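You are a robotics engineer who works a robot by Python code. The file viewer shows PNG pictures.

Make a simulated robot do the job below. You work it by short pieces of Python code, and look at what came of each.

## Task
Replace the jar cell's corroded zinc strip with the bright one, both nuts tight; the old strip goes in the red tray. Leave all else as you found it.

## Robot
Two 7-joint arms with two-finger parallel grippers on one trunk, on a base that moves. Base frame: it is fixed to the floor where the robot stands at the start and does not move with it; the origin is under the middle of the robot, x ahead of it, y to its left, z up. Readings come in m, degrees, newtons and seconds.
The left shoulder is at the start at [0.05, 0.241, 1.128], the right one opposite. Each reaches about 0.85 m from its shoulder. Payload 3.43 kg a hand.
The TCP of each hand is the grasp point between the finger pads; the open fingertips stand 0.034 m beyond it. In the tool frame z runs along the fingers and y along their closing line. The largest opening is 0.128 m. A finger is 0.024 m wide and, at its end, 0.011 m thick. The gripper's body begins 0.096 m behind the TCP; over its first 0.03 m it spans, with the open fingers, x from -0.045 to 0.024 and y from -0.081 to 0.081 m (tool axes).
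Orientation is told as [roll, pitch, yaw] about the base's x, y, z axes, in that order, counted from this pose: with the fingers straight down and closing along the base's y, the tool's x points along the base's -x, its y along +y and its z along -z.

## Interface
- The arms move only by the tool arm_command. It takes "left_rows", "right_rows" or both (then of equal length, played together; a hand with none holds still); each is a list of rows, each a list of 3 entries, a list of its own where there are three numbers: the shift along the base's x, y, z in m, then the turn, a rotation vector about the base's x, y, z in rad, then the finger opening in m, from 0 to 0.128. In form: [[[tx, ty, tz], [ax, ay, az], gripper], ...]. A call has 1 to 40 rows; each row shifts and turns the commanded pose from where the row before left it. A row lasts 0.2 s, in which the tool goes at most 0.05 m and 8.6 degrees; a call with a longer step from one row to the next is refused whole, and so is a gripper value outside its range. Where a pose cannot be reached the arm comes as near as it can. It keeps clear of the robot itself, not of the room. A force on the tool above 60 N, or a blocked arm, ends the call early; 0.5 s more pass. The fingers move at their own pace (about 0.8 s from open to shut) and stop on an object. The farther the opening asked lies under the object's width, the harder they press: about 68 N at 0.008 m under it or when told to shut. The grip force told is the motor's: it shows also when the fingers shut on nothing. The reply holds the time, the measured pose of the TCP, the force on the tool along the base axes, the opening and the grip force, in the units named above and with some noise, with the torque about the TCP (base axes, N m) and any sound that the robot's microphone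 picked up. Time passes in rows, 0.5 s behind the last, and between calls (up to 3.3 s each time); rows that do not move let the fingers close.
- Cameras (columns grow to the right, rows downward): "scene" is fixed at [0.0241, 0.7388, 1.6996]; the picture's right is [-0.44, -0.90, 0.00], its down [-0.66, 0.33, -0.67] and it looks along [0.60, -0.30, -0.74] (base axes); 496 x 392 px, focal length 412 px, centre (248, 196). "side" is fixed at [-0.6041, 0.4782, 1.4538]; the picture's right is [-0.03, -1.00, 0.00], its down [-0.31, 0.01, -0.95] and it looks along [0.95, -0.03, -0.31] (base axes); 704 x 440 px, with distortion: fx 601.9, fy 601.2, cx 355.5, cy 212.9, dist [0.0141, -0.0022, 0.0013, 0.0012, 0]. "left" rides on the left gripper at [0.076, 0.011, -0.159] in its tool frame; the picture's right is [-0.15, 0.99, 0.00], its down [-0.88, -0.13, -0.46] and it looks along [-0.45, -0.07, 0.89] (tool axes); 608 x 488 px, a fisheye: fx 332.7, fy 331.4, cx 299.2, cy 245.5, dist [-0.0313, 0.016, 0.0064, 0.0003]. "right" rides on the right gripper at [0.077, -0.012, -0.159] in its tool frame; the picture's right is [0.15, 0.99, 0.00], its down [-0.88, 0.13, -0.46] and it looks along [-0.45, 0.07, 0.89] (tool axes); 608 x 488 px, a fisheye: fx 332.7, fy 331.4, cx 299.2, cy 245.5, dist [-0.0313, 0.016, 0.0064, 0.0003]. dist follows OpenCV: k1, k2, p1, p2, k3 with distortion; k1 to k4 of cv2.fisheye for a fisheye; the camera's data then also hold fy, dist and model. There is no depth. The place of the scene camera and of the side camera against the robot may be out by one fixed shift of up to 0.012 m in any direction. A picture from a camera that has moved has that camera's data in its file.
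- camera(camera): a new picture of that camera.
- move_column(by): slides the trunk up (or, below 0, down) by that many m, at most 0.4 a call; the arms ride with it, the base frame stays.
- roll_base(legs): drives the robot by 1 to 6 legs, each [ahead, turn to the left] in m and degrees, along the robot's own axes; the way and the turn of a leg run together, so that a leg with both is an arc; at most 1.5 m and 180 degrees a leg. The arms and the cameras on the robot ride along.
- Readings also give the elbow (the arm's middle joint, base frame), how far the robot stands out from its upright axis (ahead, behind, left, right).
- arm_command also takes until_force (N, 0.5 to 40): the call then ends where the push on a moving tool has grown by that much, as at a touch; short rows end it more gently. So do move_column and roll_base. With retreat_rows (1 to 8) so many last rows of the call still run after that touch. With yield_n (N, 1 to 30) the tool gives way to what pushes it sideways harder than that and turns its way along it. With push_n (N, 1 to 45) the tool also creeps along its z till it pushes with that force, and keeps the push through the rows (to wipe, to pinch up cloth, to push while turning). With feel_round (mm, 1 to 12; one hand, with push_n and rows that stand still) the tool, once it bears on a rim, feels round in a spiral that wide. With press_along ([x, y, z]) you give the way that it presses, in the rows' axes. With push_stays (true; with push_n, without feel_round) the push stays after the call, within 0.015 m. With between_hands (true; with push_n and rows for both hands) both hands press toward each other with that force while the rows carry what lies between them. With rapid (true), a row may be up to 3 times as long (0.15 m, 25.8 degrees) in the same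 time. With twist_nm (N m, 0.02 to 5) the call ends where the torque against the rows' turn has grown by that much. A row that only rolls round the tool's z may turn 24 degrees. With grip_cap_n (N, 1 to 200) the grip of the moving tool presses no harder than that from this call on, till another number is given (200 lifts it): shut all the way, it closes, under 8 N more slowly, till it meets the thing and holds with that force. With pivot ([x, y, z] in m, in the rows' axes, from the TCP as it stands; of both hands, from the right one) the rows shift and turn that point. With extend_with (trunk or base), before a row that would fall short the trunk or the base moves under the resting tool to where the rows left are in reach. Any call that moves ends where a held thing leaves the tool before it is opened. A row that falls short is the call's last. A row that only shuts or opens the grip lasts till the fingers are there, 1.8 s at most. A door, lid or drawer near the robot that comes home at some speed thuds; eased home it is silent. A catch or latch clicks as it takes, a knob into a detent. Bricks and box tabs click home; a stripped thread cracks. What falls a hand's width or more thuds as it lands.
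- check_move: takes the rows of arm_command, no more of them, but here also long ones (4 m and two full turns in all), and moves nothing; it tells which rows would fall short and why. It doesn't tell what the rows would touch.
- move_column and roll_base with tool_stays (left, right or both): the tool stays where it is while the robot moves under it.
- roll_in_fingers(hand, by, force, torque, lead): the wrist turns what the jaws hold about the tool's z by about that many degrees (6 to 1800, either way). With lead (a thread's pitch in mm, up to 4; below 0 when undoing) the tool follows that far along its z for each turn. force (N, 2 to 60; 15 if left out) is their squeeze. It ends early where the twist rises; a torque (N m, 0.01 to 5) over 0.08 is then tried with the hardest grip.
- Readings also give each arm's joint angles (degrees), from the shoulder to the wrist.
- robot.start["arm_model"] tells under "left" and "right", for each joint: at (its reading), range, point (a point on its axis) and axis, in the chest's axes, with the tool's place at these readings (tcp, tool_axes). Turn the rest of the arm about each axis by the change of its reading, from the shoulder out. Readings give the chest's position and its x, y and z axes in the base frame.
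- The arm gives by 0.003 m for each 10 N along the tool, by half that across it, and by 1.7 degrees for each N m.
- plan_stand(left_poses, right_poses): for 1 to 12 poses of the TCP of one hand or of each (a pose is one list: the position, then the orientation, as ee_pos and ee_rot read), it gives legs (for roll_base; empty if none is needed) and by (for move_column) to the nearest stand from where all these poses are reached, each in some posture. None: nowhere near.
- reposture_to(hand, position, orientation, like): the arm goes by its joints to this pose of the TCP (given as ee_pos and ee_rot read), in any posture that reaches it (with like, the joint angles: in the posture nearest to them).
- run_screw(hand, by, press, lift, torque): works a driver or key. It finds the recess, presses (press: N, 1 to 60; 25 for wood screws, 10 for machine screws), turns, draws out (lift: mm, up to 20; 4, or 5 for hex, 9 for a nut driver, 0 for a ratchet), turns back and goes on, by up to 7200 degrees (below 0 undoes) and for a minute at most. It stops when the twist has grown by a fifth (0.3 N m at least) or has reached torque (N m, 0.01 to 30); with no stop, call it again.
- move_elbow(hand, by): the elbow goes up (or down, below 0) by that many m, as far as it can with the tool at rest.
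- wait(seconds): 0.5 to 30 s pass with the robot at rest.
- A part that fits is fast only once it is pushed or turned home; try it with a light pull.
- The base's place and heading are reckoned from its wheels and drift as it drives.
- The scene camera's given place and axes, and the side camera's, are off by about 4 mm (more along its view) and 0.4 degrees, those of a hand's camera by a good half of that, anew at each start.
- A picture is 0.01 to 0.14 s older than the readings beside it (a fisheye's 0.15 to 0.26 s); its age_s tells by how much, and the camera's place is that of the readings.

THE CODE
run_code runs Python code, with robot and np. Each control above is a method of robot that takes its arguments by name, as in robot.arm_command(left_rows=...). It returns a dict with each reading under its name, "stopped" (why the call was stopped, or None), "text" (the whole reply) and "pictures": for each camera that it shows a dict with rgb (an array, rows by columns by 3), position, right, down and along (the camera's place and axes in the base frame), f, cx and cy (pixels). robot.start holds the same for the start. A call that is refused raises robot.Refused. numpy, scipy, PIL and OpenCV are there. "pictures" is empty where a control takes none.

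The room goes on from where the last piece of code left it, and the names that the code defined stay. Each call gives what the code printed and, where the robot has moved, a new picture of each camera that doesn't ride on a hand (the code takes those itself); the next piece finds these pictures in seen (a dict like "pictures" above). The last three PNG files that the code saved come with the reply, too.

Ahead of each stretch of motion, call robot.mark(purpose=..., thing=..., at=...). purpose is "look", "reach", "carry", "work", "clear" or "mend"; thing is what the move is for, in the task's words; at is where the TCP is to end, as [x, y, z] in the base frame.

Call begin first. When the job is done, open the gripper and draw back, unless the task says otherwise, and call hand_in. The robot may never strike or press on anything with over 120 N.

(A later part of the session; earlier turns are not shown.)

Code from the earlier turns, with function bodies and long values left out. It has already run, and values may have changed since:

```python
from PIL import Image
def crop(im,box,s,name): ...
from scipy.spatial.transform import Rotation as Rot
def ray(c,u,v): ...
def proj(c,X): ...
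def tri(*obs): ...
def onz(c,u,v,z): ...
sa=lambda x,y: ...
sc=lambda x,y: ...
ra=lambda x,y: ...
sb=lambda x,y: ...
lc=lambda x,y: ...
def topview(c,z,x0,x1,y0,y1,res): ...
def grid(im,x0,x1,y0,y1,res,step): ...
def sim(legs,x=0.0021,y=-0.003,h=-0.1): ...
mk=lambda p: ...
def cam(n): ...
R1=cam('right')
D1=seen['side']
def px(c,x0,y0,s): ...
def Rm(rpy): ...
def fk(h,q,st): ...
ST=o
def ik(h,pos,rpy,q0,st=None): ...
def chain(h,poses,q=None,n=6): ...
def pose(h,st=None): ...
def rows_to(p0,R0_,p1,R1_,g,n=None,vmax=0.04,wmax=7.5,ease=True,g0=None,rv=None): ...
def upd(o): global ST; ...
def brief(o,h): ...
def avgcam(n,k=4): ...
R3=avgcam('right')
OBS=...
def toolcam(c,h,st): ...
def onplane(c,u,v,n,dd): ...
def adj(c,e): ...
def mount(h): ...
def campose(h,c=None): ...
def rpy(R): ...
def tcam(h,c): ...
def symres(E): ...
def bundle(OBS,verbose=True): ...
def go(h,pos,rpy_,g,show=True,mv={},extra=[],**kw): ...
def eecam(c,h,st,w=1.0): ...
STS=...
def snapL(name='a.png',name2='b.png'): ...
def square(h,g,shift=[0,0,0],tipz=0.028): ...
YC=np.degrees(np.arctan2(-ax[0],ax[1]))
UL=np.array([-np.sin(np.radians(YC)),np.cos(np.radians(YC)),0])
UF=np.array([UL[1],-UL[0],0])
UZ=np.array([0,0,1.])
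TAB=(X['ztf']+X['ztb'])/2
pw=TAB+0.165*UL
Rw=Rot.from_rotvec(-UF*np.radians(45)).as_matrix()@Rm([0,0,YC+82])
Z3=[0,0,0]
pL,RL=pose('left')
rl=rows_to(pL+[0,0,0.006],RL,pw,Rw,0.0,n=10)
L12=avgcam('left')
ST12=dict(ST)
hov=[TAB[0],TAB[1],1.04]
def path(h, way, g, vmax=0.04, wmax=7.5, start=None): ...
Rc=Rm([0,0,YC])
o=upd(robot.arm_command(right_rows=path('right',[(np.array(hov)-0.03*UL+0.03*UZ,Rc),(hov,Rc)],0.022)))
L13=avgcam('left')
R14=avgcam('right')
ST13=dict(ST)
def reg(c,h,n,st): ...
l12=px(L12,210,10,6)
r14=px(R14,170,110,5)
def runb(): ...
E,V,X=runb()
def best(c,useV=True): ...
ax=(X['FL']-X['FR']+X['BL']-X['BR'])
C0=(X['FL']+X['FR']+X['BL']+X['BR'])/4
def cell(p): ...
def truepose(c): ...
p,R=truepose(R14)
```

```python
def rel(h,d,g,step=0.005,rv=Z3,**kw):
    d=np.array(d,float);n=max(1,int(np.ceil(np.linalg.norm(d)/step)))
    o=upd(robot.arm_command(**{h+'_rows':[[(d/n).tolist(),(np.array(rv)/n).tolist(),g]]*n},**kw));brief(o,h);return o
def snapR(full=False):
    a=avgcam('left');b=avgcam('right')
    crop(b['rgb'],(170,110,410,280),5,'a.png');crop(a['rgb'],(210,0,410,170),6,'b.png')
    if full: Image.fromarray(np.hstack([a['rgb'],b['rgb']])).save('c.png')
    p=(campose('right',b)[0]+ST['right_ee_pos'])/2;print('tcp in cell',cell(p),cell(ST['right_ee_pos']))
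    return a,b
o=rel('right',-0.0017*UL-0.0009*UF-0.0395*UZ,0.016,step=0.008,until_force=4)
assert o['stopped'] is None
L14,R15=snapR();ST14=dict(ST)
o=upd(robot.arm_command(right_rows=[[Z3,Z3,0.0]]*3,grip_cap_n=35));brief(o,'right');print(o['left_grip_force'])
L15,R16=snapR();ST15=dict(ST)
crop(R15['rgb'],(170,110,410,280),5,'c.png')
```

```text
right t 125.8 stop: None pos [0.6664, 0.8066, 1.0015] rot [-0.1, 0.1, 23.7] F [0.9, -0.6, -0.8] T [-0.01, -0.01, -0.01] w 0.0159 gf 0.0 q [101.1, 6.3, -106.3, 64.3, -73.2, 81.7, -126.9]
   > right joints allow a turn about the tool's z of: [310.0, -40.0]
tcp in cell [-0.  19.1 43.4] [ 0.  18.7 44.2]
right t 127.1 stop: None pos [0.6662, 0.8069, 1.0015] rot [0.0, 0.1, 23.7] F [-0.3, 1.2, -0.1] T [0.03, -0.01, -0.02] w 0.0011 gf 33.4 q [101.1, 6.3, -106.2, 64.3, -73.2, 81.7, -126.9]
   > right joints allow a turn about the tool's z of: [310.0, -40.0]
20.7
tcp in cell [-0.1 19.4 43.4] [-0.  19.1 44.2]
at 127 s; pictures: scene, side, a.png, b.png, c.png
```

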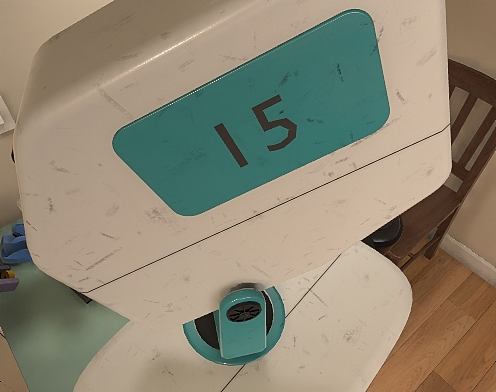

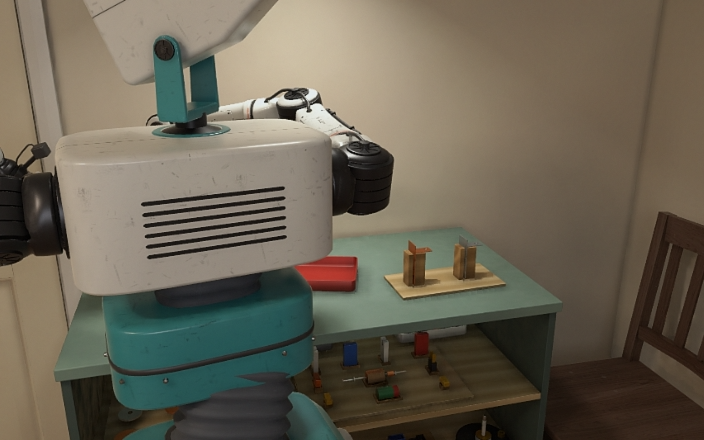

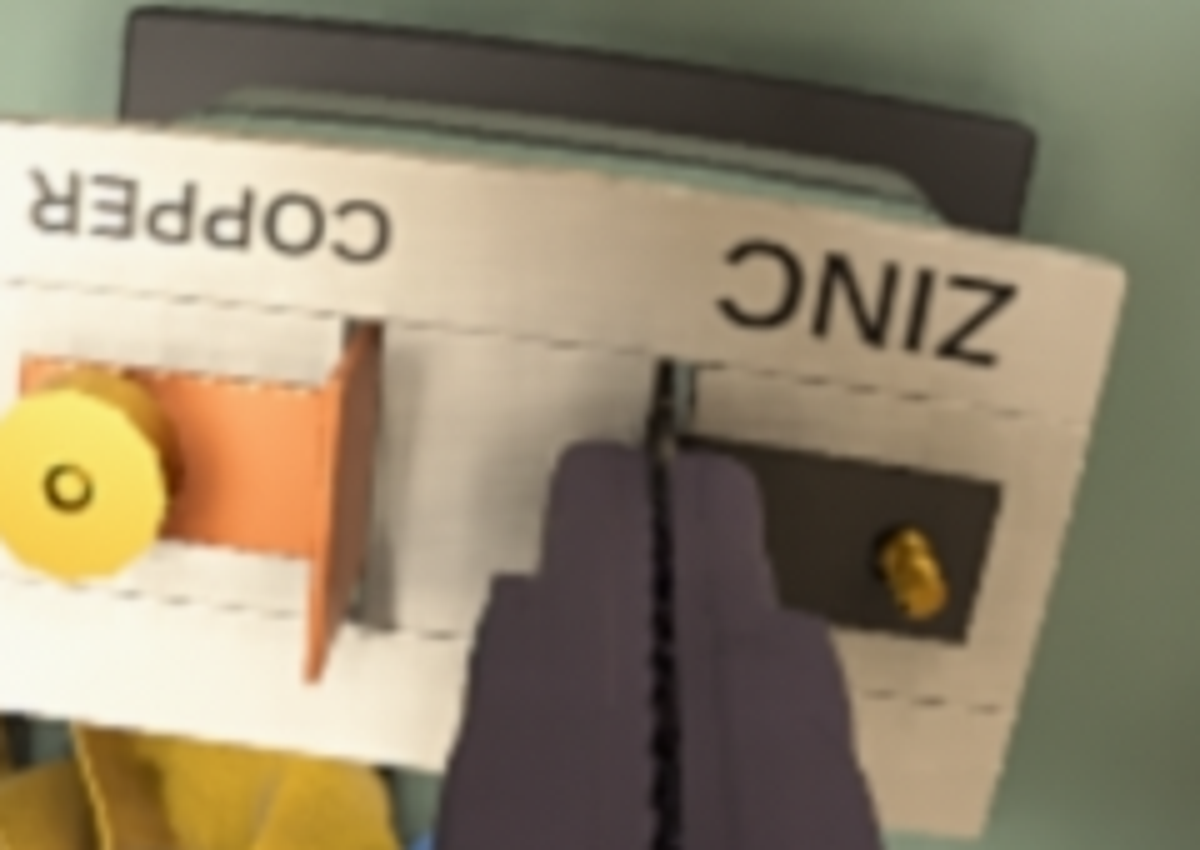

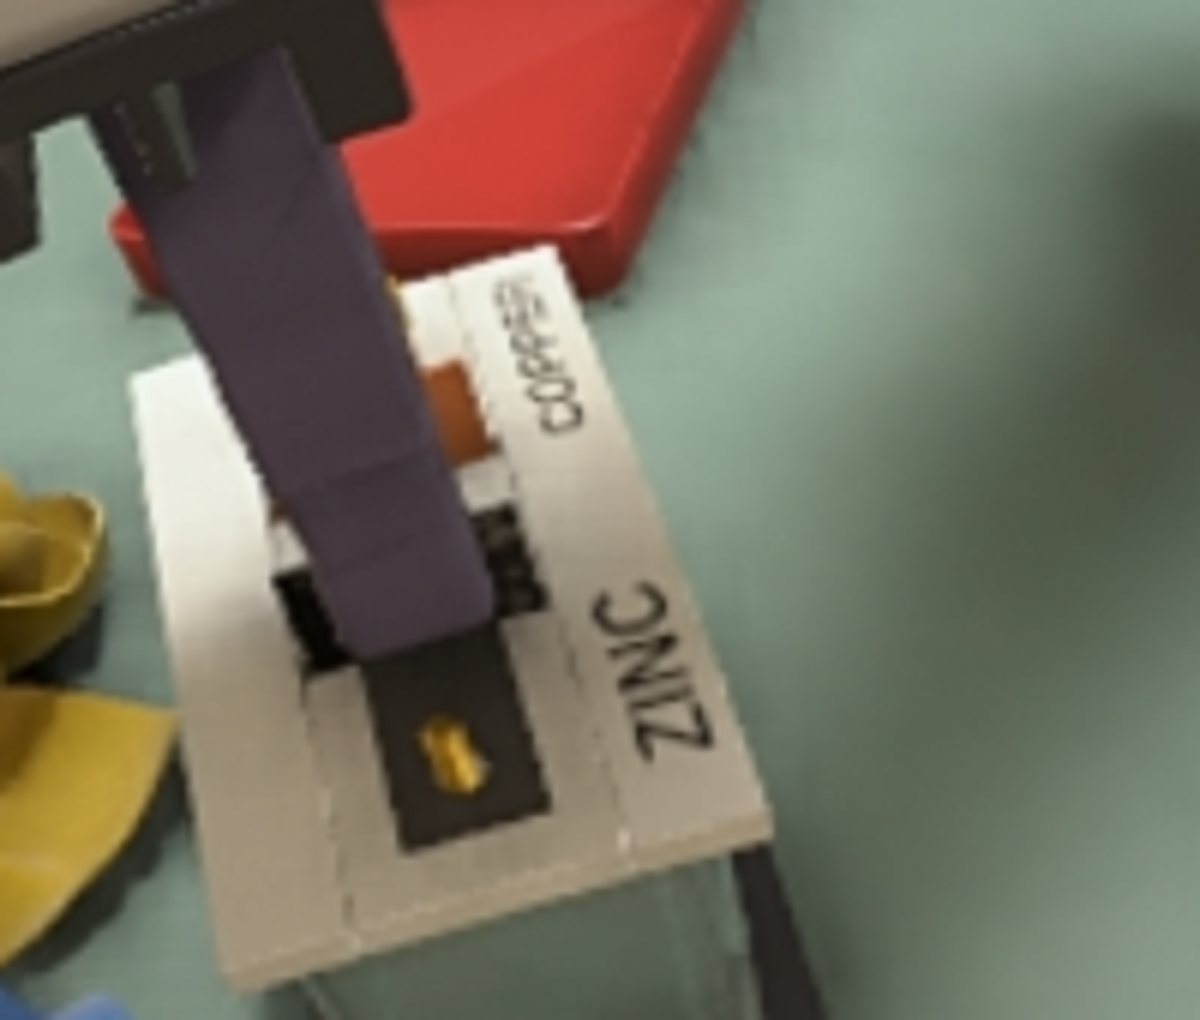

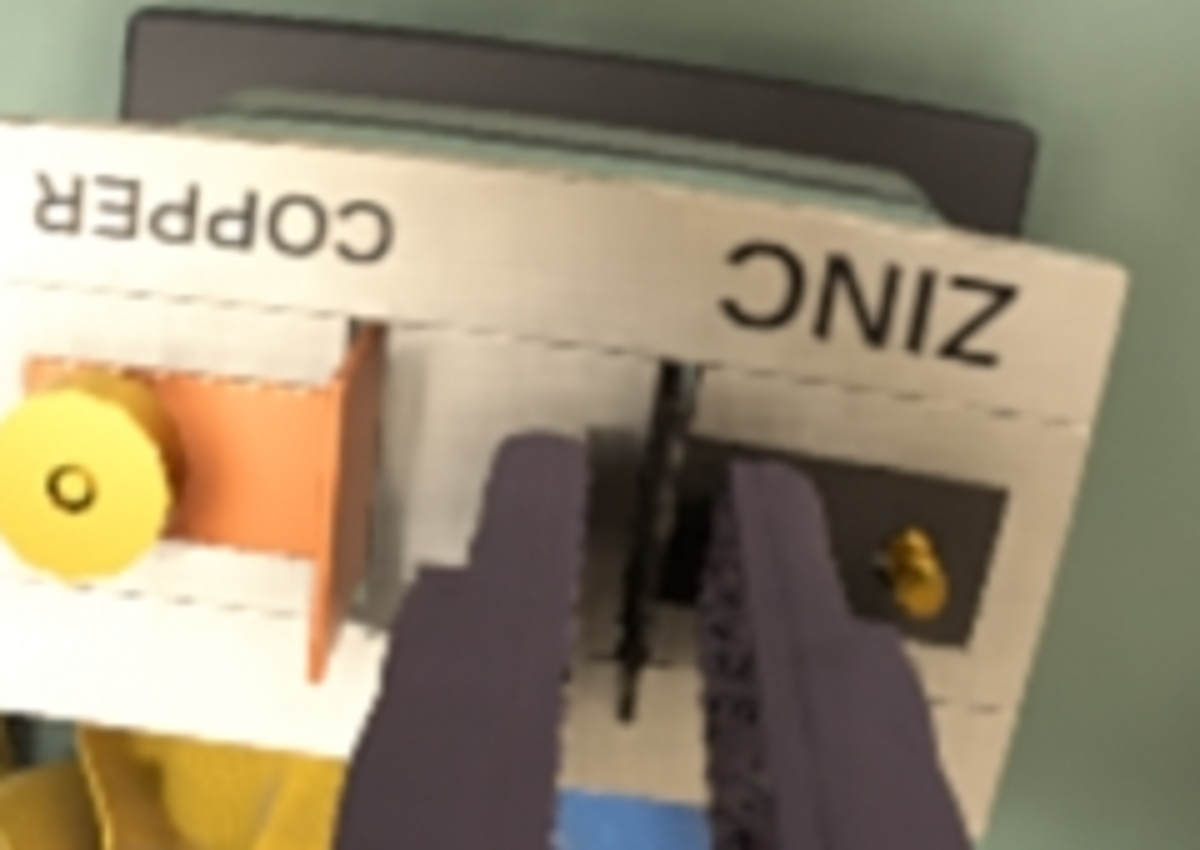

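```python
robot.mark(purpose='carry',thing='corroded zinc strip',at=[0.74,0.47,0.92])
rows=[[(0.0005*UL+0.003*UZ).tolist(),Z3,0.0]]+[[(0.005*UZ).tolist(),Z3,0.0]]*19
o=upd(robot.arm_command(right_rows=rows,until_force=6));brief(o,'right')
L16,R17=snapR(True);ST16=dict(ST)
```

```text
right t 131.5 stop: None pos [0.667, 0.8067, 1.0974] rot [-0.1, 0.2, 23.7] F [-1.1, 0.2, -1.3] T [-0.01, 0.01, 0.0] w 0.0011 gf 33.2 q [108.9, 5.4, -101.0, 59.8, -69.0, 92.0, -129.2]
   > right joints allow a turn about the tool's z of: [320.0, -40.0]
tcp in cell [-1.000e-01  1.880e+01  1.402e+02] [  0.6  18.6 140.1]
at 132 s; pictures: scene, side, a.png, b.png, c.png
```

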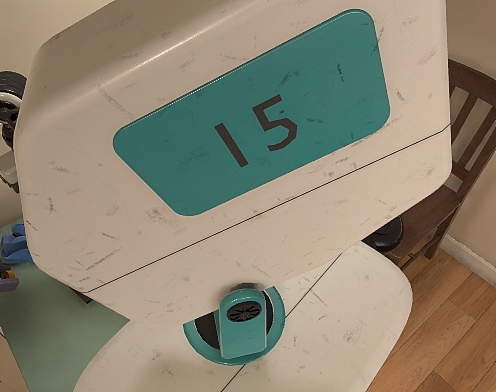

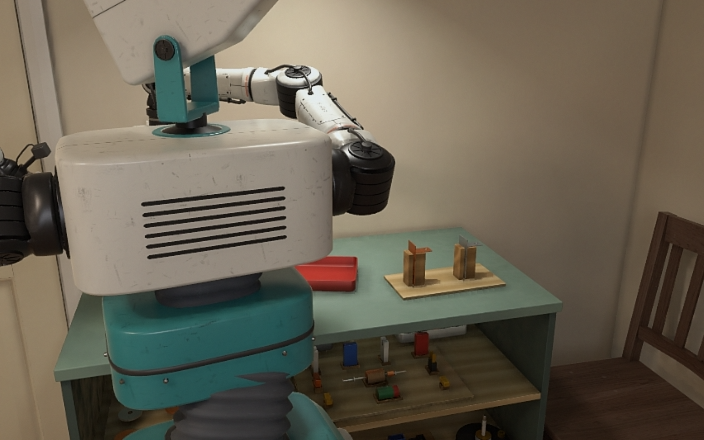

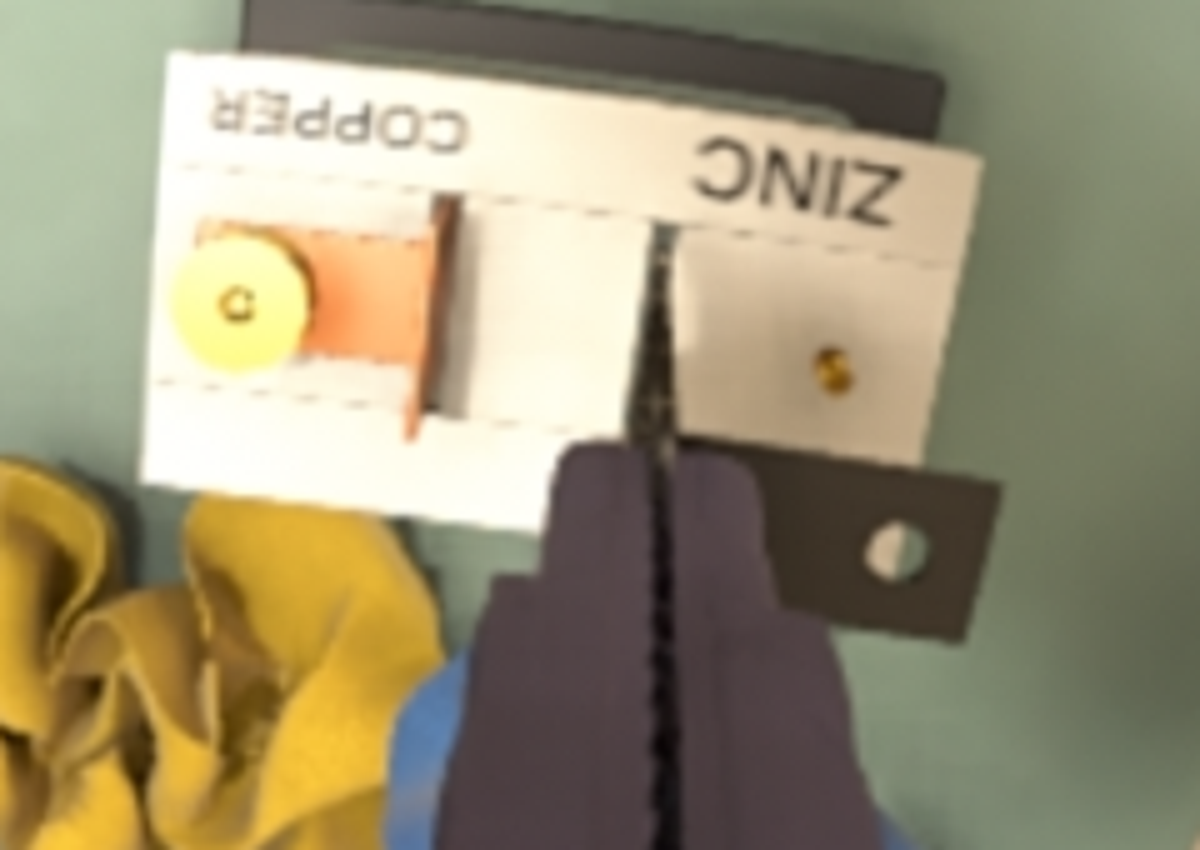

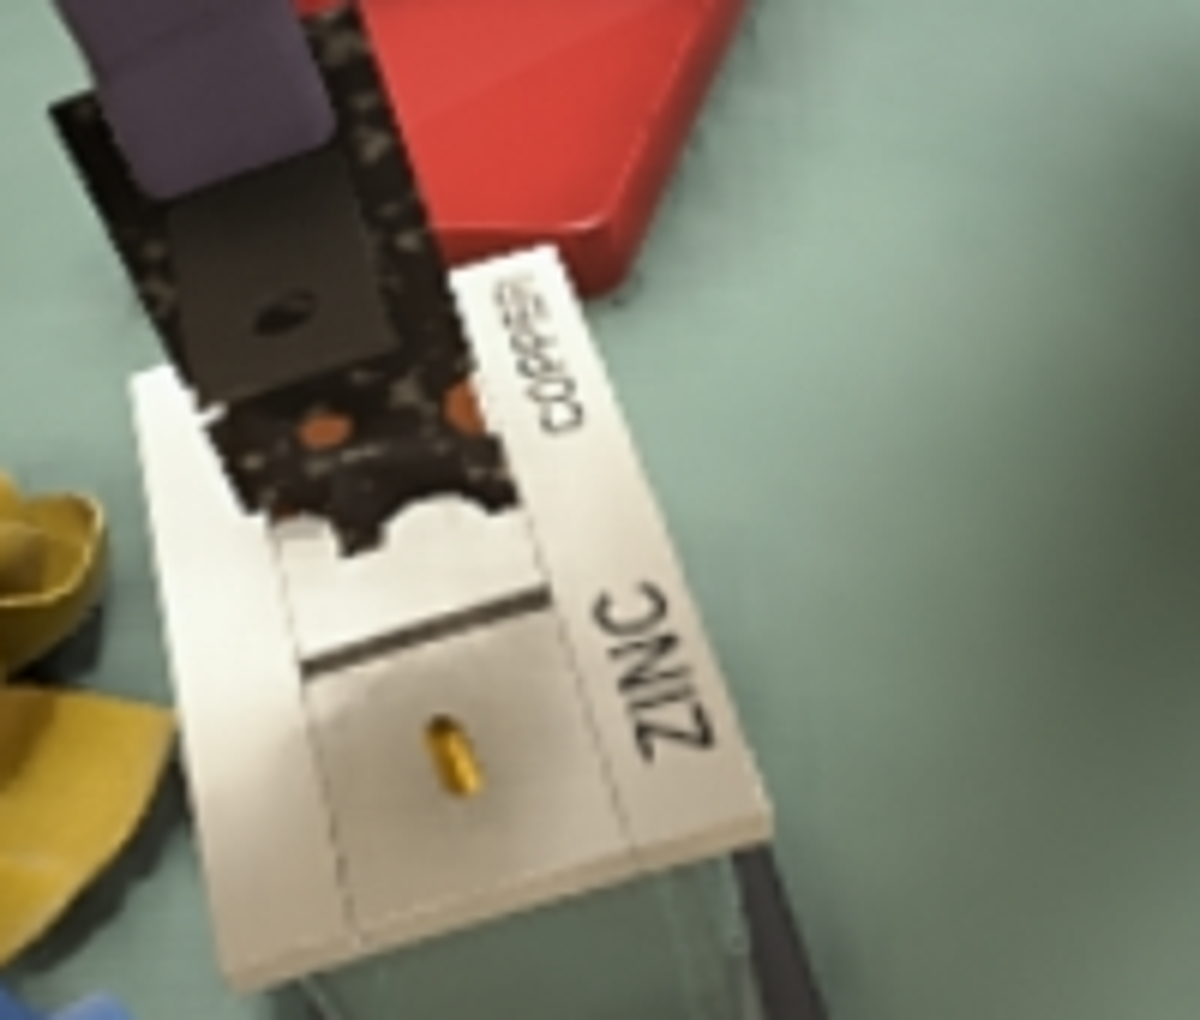

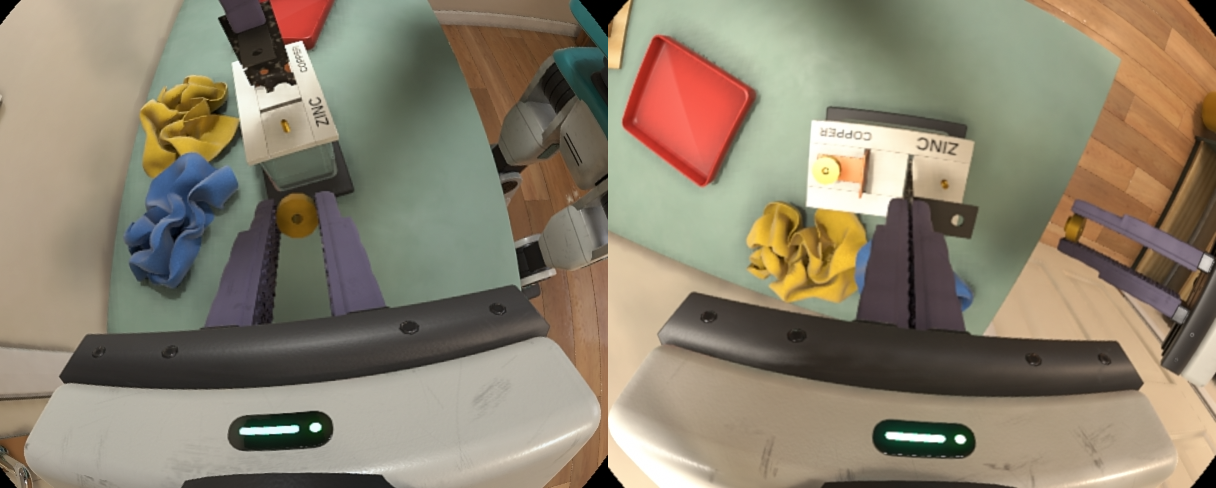

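```python
reg(L16,'left','L12',ST12);reg(R17,'right','R17',ST16)
LB=best(L16);t=px(LB,210,0,6)
for uv in [(345,558),(385,545),(517,500),(50,103)]: print('strip',cell(onplane(*t(*uv),UL,UL@C0+0.019)))
for uv in [(303,664),(306,680),(547,587),(551,604)]: print('slot',cell(onz(*t(*uv),C0[2])))
RB=best(R17);t=px(RB,170,110,5)
for uv in [(651,222),(678,225),(432,193),(460,196)]: print('slotR',cell(onz(*t(*uv),C0[2])))
R3B=best(R3);R1B=best(R1)
for a,b,c in [((219,88),(48,36),(62,107)),((323,161),(147,92),(132,146)),((167,165),(15,122),(43,167)),(None,(96,185),(103,209))]:
    ob=[(RB,*b),(R1B,*c)]+([(R3B,*a)] if a else []);print('tray',tri(*ob))
crop(R3['rgb'],(10,5,190,120),7,'a.png')
crop(R17['rgb'],(440,185,540,275),9,'b.png')
```

```text
strip [ 7.6 19.  21.3]
strip [ 1.  19.  21.4]
strip [-20.7  19.1  22.6]
strip [ 18.3  19.  118.9]
slot [20.9 18.8 -0. ]
slot [21.  22.6 -0. ]
slot [-21.1  18.1  -0. ]
slot [-20.9  22.2  -0. ]
slotR [-19.8  16.9  -0. ]
slotR [-19.9  21.8  -0. ]
slotR [-19.8 -23.5  -0. ]
slotR [-19.9 -18.3  -0. ]
tray (array([0.6727, 0.4217, 0.8815]), [0.0019, 0.0021, 0.0007])
tray (array([0.6876, 0.601 , 0.8658]), [0.0005, 0.0031, 0.0029])
tray (array([0.8108, 0.4067, 0.8806]), [0.0003, 0.0016, 0.0017])
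tray (array([0.8321, 0.5847, 0.8765]), [0.0, 0.0])
at 132 s; pictures: a.png, b.png
```

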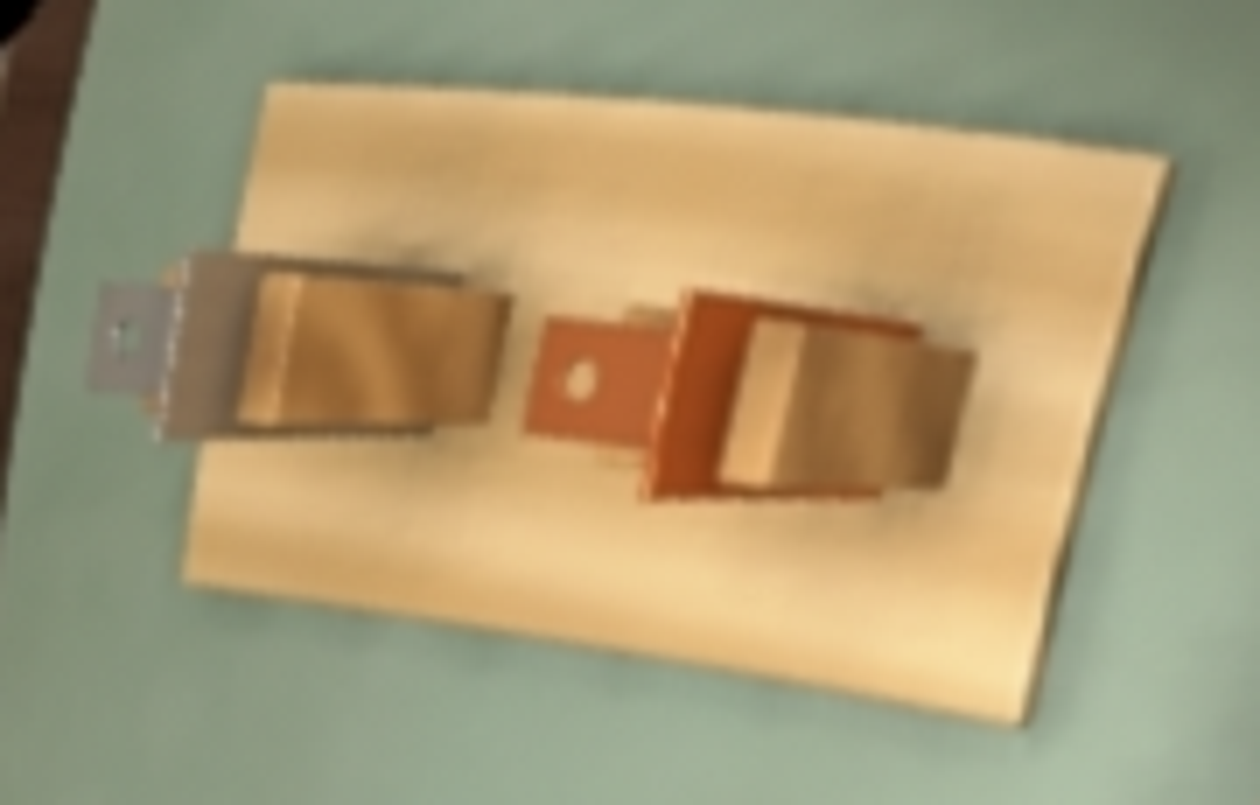

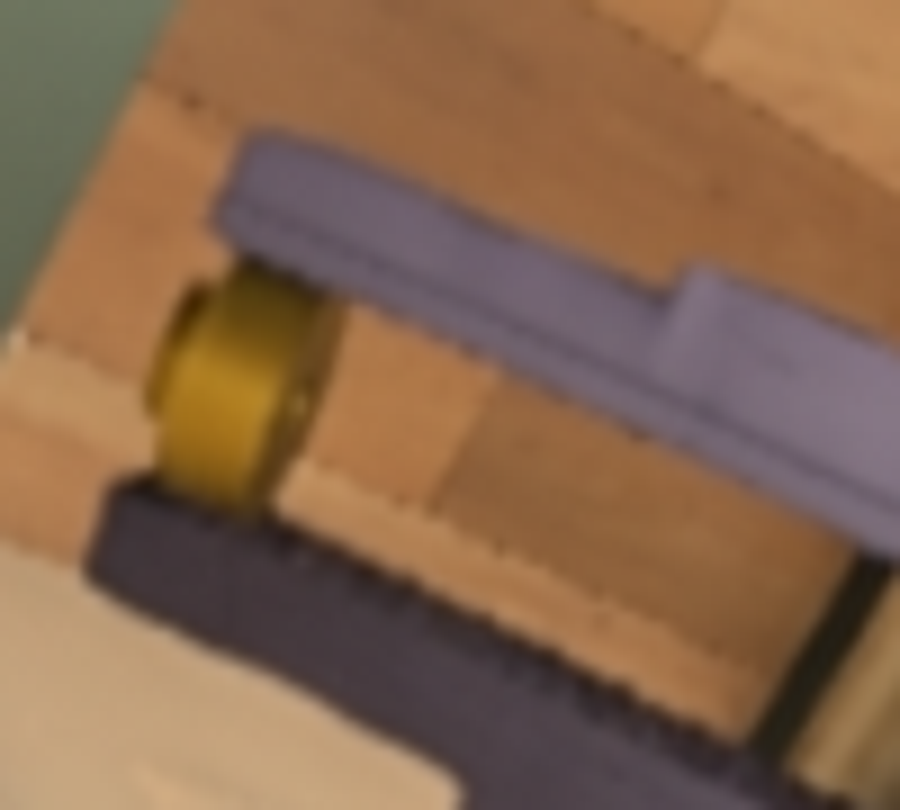

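```python
r3b=px(R3B,10,5,7);d1=px(D1,375,225,9)
for z in (0.950,0.955): print('Zn tab',onz(*r3b(190,256),z),onz(*r3b(158,438),z),'Cu tab',onz(*r3b(690,290),z),onz(*r3b(645,500),z))
print('board',[onz(*r3b(*uv),0.856) for uv in [(267,84),(1170,158),(1022,724),(184,582)]],'strip foot',onz(*r3b(466,277),.858),onz(*r3b(436,434),.858))
TRAY=np.array([0.749,0.502,0.851])
def laypose(psi,tilt=59,c=TRAY):
    d=np.array([np.sin(np.radians(psi)),-np.cos(np.radians(psi)),0])
    R=Rot.from_rotvec(np.cross(d,UZ)*np.radians(tilt)).as_matrix()@Rm([0,0,psi])
    return c+0.044*d-R[:,2]*0.119,R
p0,R0c=pose('right')
for psi in (40,55,70,85):
    p,R=laypose(psi);print(psi,p.round(3),rpy(R).round(0),R[:,2].round(2),(p+R@[0,.046,.043]).round(3))
    chain('right',[np.r_[p0+[0.02,-0.06,0.025],0,0,YC],np.r_[p+[0,0,.05],rpy(R)],np.r_[p,rpy(R)]])
    rows=path('right',[(p0+[0.002,-0.005,0.02],R0c),(p0-0.11*UL+[0,0,0.02],R0c),(p+[0,0,0.06],R),(p,R)],0.0)
    print(len(rows),robot.check_move(right_rows=rows)['text'])
```

```text
Zn tab [0.7132 0.1451 0.95  ] [0.7503 0.154  0.95  ] Cu tab [0.679  0.2726 0.95  ] [0.7177 0.2829 0.95  ]
Zn tab [0.712  0.1499 0.955 ] [0.7486 0.1587 0.955 ] Cu tab [0.6783 0.2758 0.955 ] [0.7165 0.2859 0.955 ]
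board [array([0.6877, 0.0583, 0.856 ]), array([0.6226, 0.3093, 0.856 ]), array([0.747 , 0.3416, 0.856 ]), array([0.8119, 0.0916, 0.856 ])] strip foot [0.711  0.1498 0.858 ] [0.7481 0.1598 0.858 ]
40 [0.712 0.546 0.912] [-59.   0.  40.] [ 0.55 -0.66 -0.52] [0.72  0.536 0.851]
right [ 0.687       0.7467      1.1224      0.          0.         23.70715765] [ 112.   15. -101.   67.  -69.   94. -131.] 0.0 [0.58 0.47 1.33]
right [ 7.11716449e-01  5.46432806e-01  9.62289531e-01 -5.90000000e+01
  1.27222187e-14  4.00000000e+01] [ 105.   13. -136.   99. -107.  100. -114.] 0.0 [0.59 0.48 1.29]
right [ 7.11716449e-01  5.46432806e-01  9.12289531e-01 -5.90000000e+01
  1.27222187e-14  4.00000000e+01] [  98.   11. -138.   94. -110.   97. -111.] 0.0 [0.59 0.49 1.25]
15 every row is in reach
55 [0.701 0.535 0.912] [-59.   0.  55.] [ 0.7  -0.49 -0.52] [0.712 0.528 0.851]
right [ 0.687       0.7467      1.1224      0.          0.         23.70715765] [ 112.   15. -101.   67.  -69.   94. -131.] 0.0 [0.58 0.47 1.33]
right [ 7.01486799e-01  5.35269102e-01  9.62289531e-01 -5.90000000e+01
  1.27222187e-14  5.50000000e+01] [ 108.   19. -139.  115. -120.   98. -114.] 0.0 [0.59 0.45 1.3 ]
right [ 7.01486799e-01  5.35269102e-01  9.12289531e-01 -5.90000000e+01
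  1.27222187e-14  5.50000000e+01] [ 101.   16. -141.  110. -124.   96. -110.] 0.0 [0.6  0.46 1.26]
16 every row is in reach
70 [0.694 0.522 0.912] [-59.   0.  70.] [ 0.81 -0.29 -0.52] [0.707 0.517 0.851]
right [ 0.687       0.7467      1.1224      0.          0.         23.70715765] [ 112.   15. -101.   67.  -69.   94. -131.] 0.0 [0.58 0.47 1.33]
right [  0.69449509   0.52183816   0.96228953 -59.           0.
  70.        ] [ 109.   28. -143.  128. -138.   96. -118.] 0.0 [0.59 0.4  1.3 ]
right [  0.69449509   0.52183816   0.91228953 -59.           0.
  70.        ] [ 101.   25. -145.  122. -143.   95. -114.] 0.0 [0.6  0.42 1.26]
17 every row is in reach
85 [0.691 0.507 0.912] [-59.   0.  85.] [ 0.85 -0.07 -0.52] [0.704 0.506 0.851]
right [ 0.687       0.7467      1.1224      0.          0.         23.70715765] [ 112.   15. -101.   67.  -69.   94. -131.] 0.0 [0.58 0.47 1.33]
right [  0.69121781   0.50705529   0.96228953 -59.           0.
  85.        ] [ 109.   44. -147.  137. -162.   91. -131.] 0.0 [0.58 0.31 1.28]
right [  0.69121781   0.50705529   0.91228953 -59.           0.
  85.        ] [ 100.   39. -147.  130. -164.   92. -127.] 6.1 [0.59 0.34 1.25]
18 right hand would fall short: row 18 (row 18: joint 3, 5 at its end (1 is at the shoulder); short by 0.02 m and 0.0 degrees; another posture of the arm reaches the last pose; with extend_with the robot looks for a place from which the rows are in reach)
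at 132 s; pictures: scene, side
```

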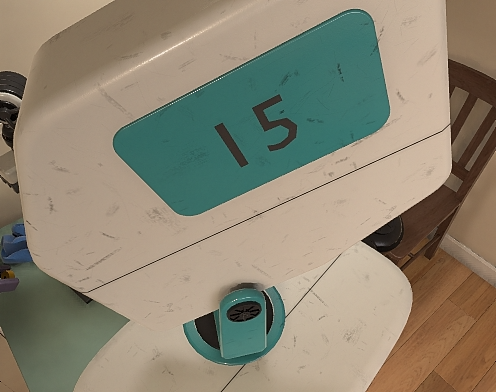

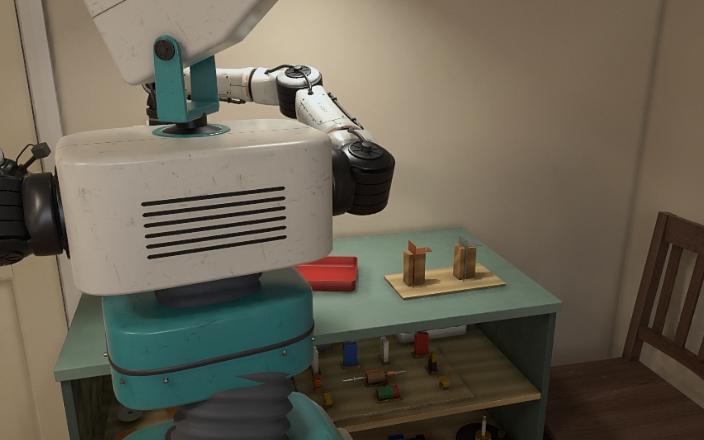

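```python
pl,Rl=laypose(57,55,TRAY+[0,-0.005,0])
robot.mark(purpose='carry',thing='corroded zinc strip',at=pl.round(3).tolist())
rows=path('right',[(p0+[0.001,-0.003,0.022],R0c),(p0-0.10*UL+[0,0,0.024],R0c),(pl+[0,0,0.07],Rl),(pl+[0,0,0.018],Rl)],0.0,vmax=0.03,wmax=7)
o=upd(robot.arm_command(right_rows=rows));brief(o,'right');assert o['stopped'] is None
o=rel('right',[0,0,-0.021],0.0,step=0.003,until_force=2.5)
L17,R18=snapR(True)
```

```text
right t 135.5 stop: None pos [0.7035, 0.5269, 0.9386] rot [-54.7, -0.1, 56.9] F [0.4, 0.2, -0.1] T [0.05, 0.03, 0.01] w 0.0011 gf 33.6 q [104.4, 25.0, -137.0, 116.0, -126.0, 95.3, -117.0]
   > right joints allow a turn about the tool's z of: [310.0, -60.0]
right t 137.5 stop: stopped in row 7 (right hand): the force on the tool changed by as much as was asked; the commanded pose now lies on the row's line, as far along as the tool got pos [0.7023, 0.5249, 0.9208] rot [-55.1, 0.0, 56.9] F [-0.6, -0.5, 0.9] T [-0.08, -0.06, 0.01] w 0.0011 gf 33.7 q [101.6, 23.6, -137.9, 114.2, -127.5, 95.0, -115.3]
   > right joints allow a turn about the tool's z of: [310.0, -60.0]
   > stopped in row 7 (right hand): the force on the tool changed by as much as was asked; the commanded pose now lies on the row's line, as far along as the tool got
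tcp in cell [ -80.8 -252.5  -37. ] [ -80.4 -253.7  -36.5]
at 138 s; pictures: scene, side, a.png, b.png, c.png
```

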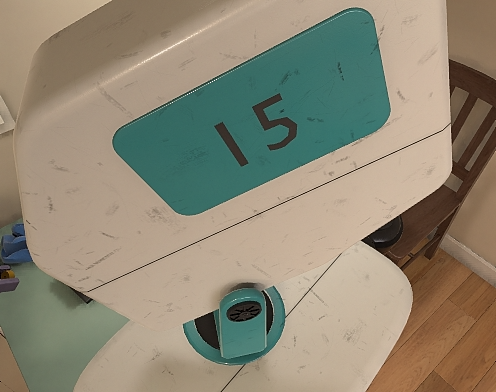

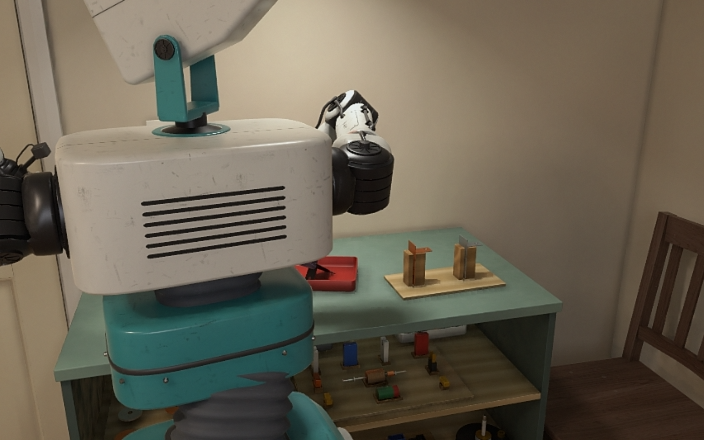

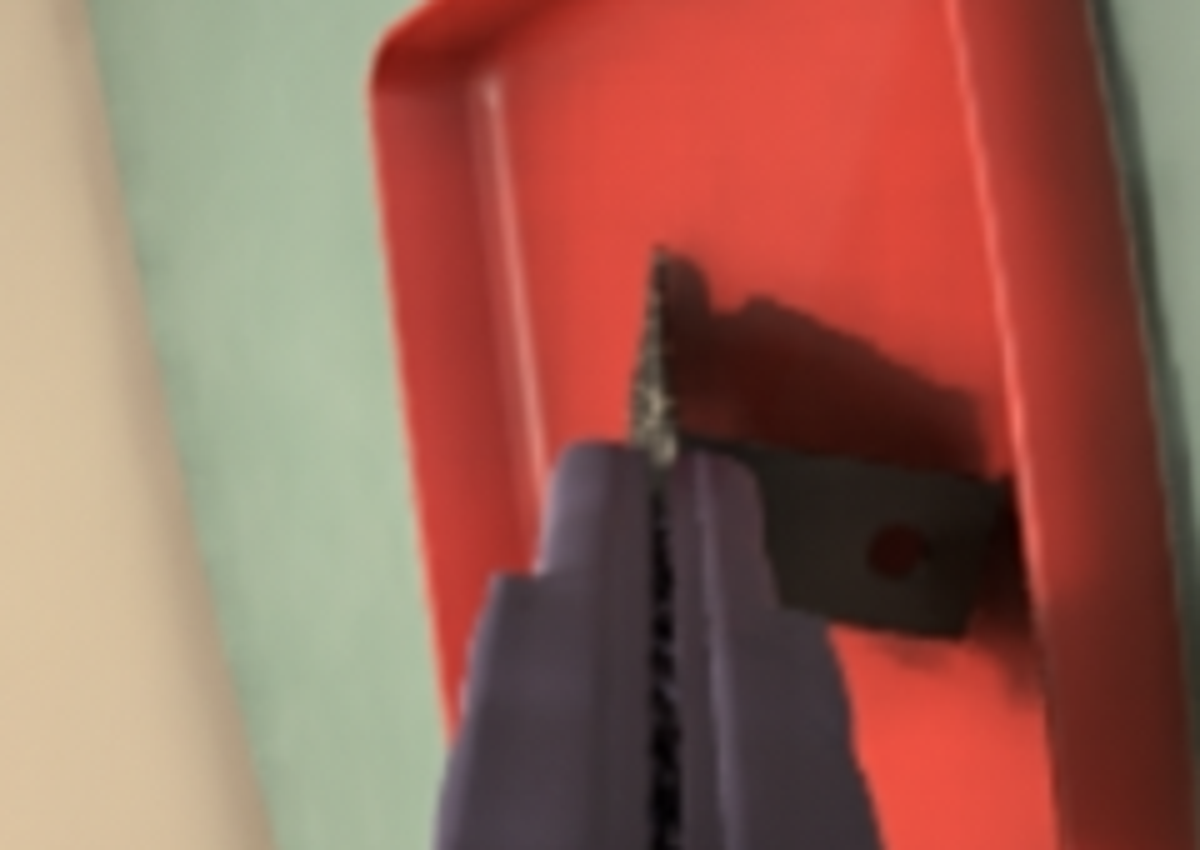

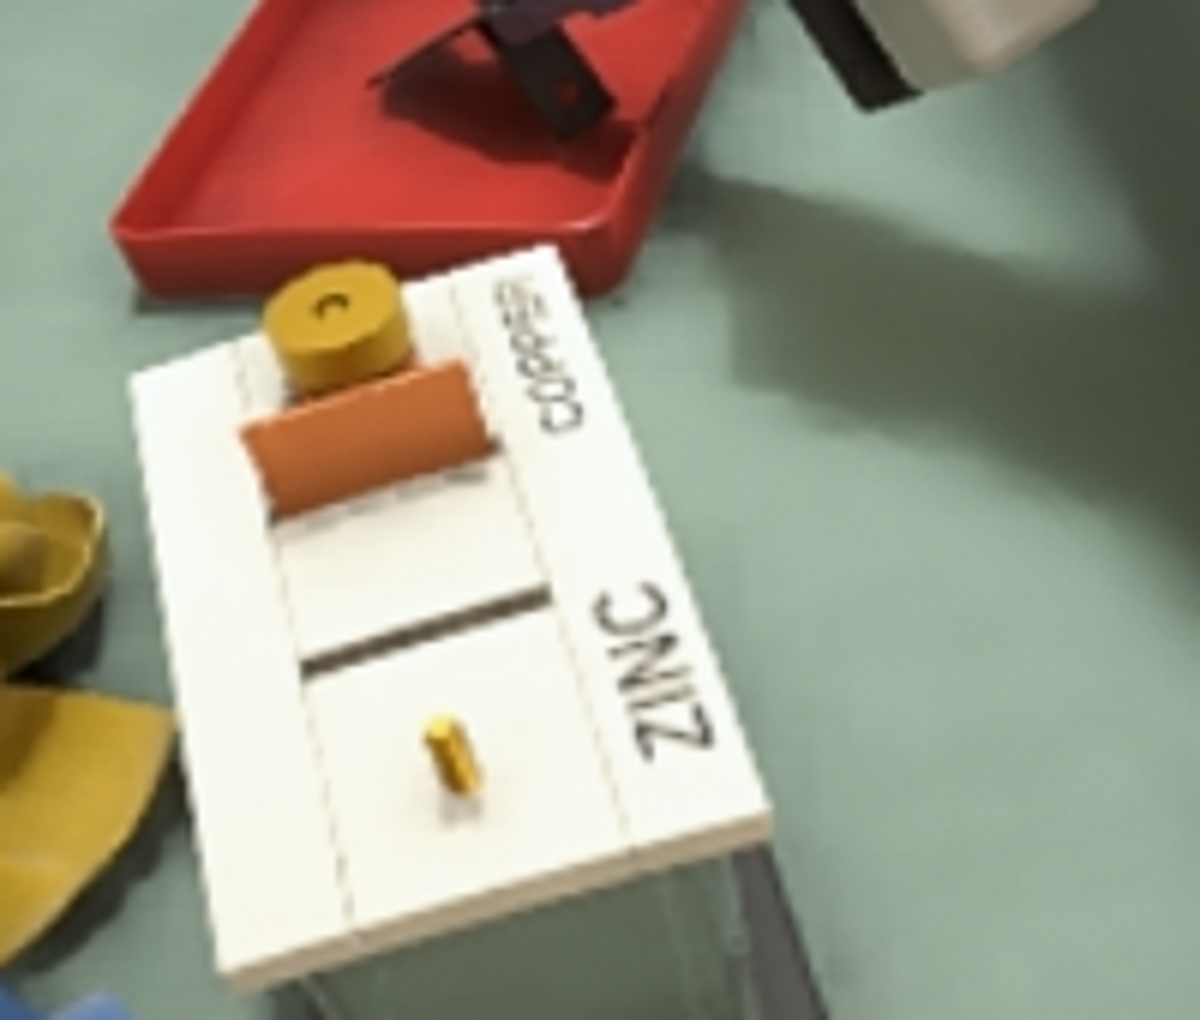

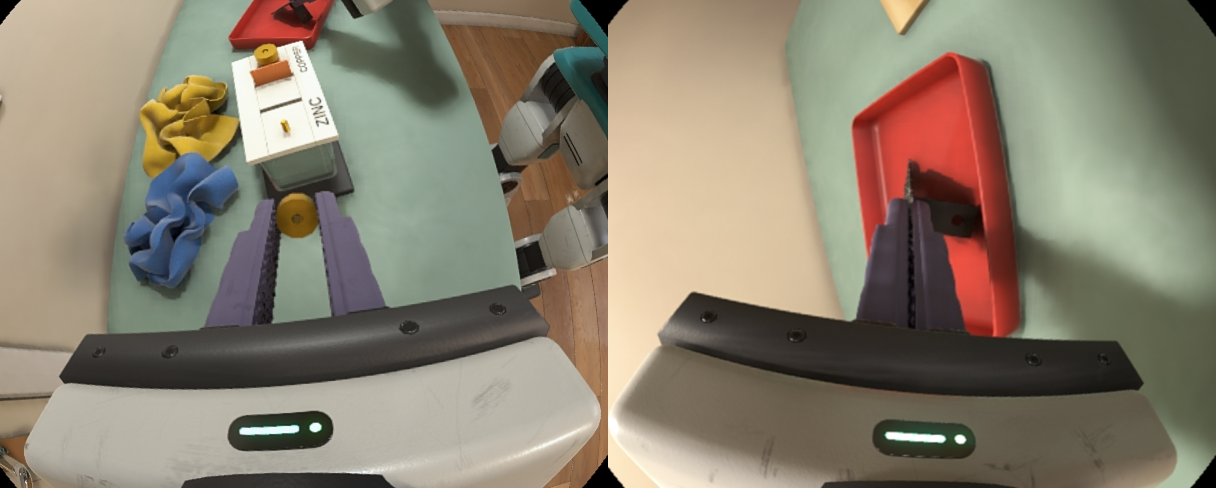

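```python
p0,R0c=pose('right')
YS=14.7-180
SP=np.array([0.7315,0.151,1.02])
pb=p0-0.03*R0c[:,2]
r1=[[Z3,Z3,0.026]]*2+[[((pb-p0)*k).tolist(),Z3,0.026] for k in (.25,.35,.4)]
r2=path('right',[([0.68,0.47,1.03],Rm([-25,0,15])),([0.70,0.32,1.07],Rm([0,0,-60])),(SP+[0,0.01,0.04],Rm([0,0,YS+15])),(SP,Rm([0,0,YS]))],0.026,wmax=8,start=(pb,R0c))
c=robot.check_move(right_rows=(r1+r2)[2:]);print(len(r2),c['text'])
assert 'every row' in c['text']
robot.mark(purpose='clear',thing='corroded zinc strip',at=pb.round(3).tolist())
o=upd(robot.arm_command(right_rows=r1));brief(o,'right')
L18,R19=snapR(True)
```

```text
30 every row is in reach
right t 139.4 stop: None pos [0.6818, 0.5393, 0.9385] rot [-54.6, 0.0, 57.1] F [0.2, -0.2, -0.4] T [0.02, 0.03, 0.0] w 0.026 gf 0.2 q [103.3, 22.2, -135.1, 117.8, -123.7, 98.3, -113.9]
   > right joints allow a turn about the tool's z of: [300.0, -60.0]
tcp in cell [ -94.3 -231.8  -18.4] [ -93.3 -232.2  -18.8]
at 139 s; pictures: scene, side, a.png, b.png, c.png
```

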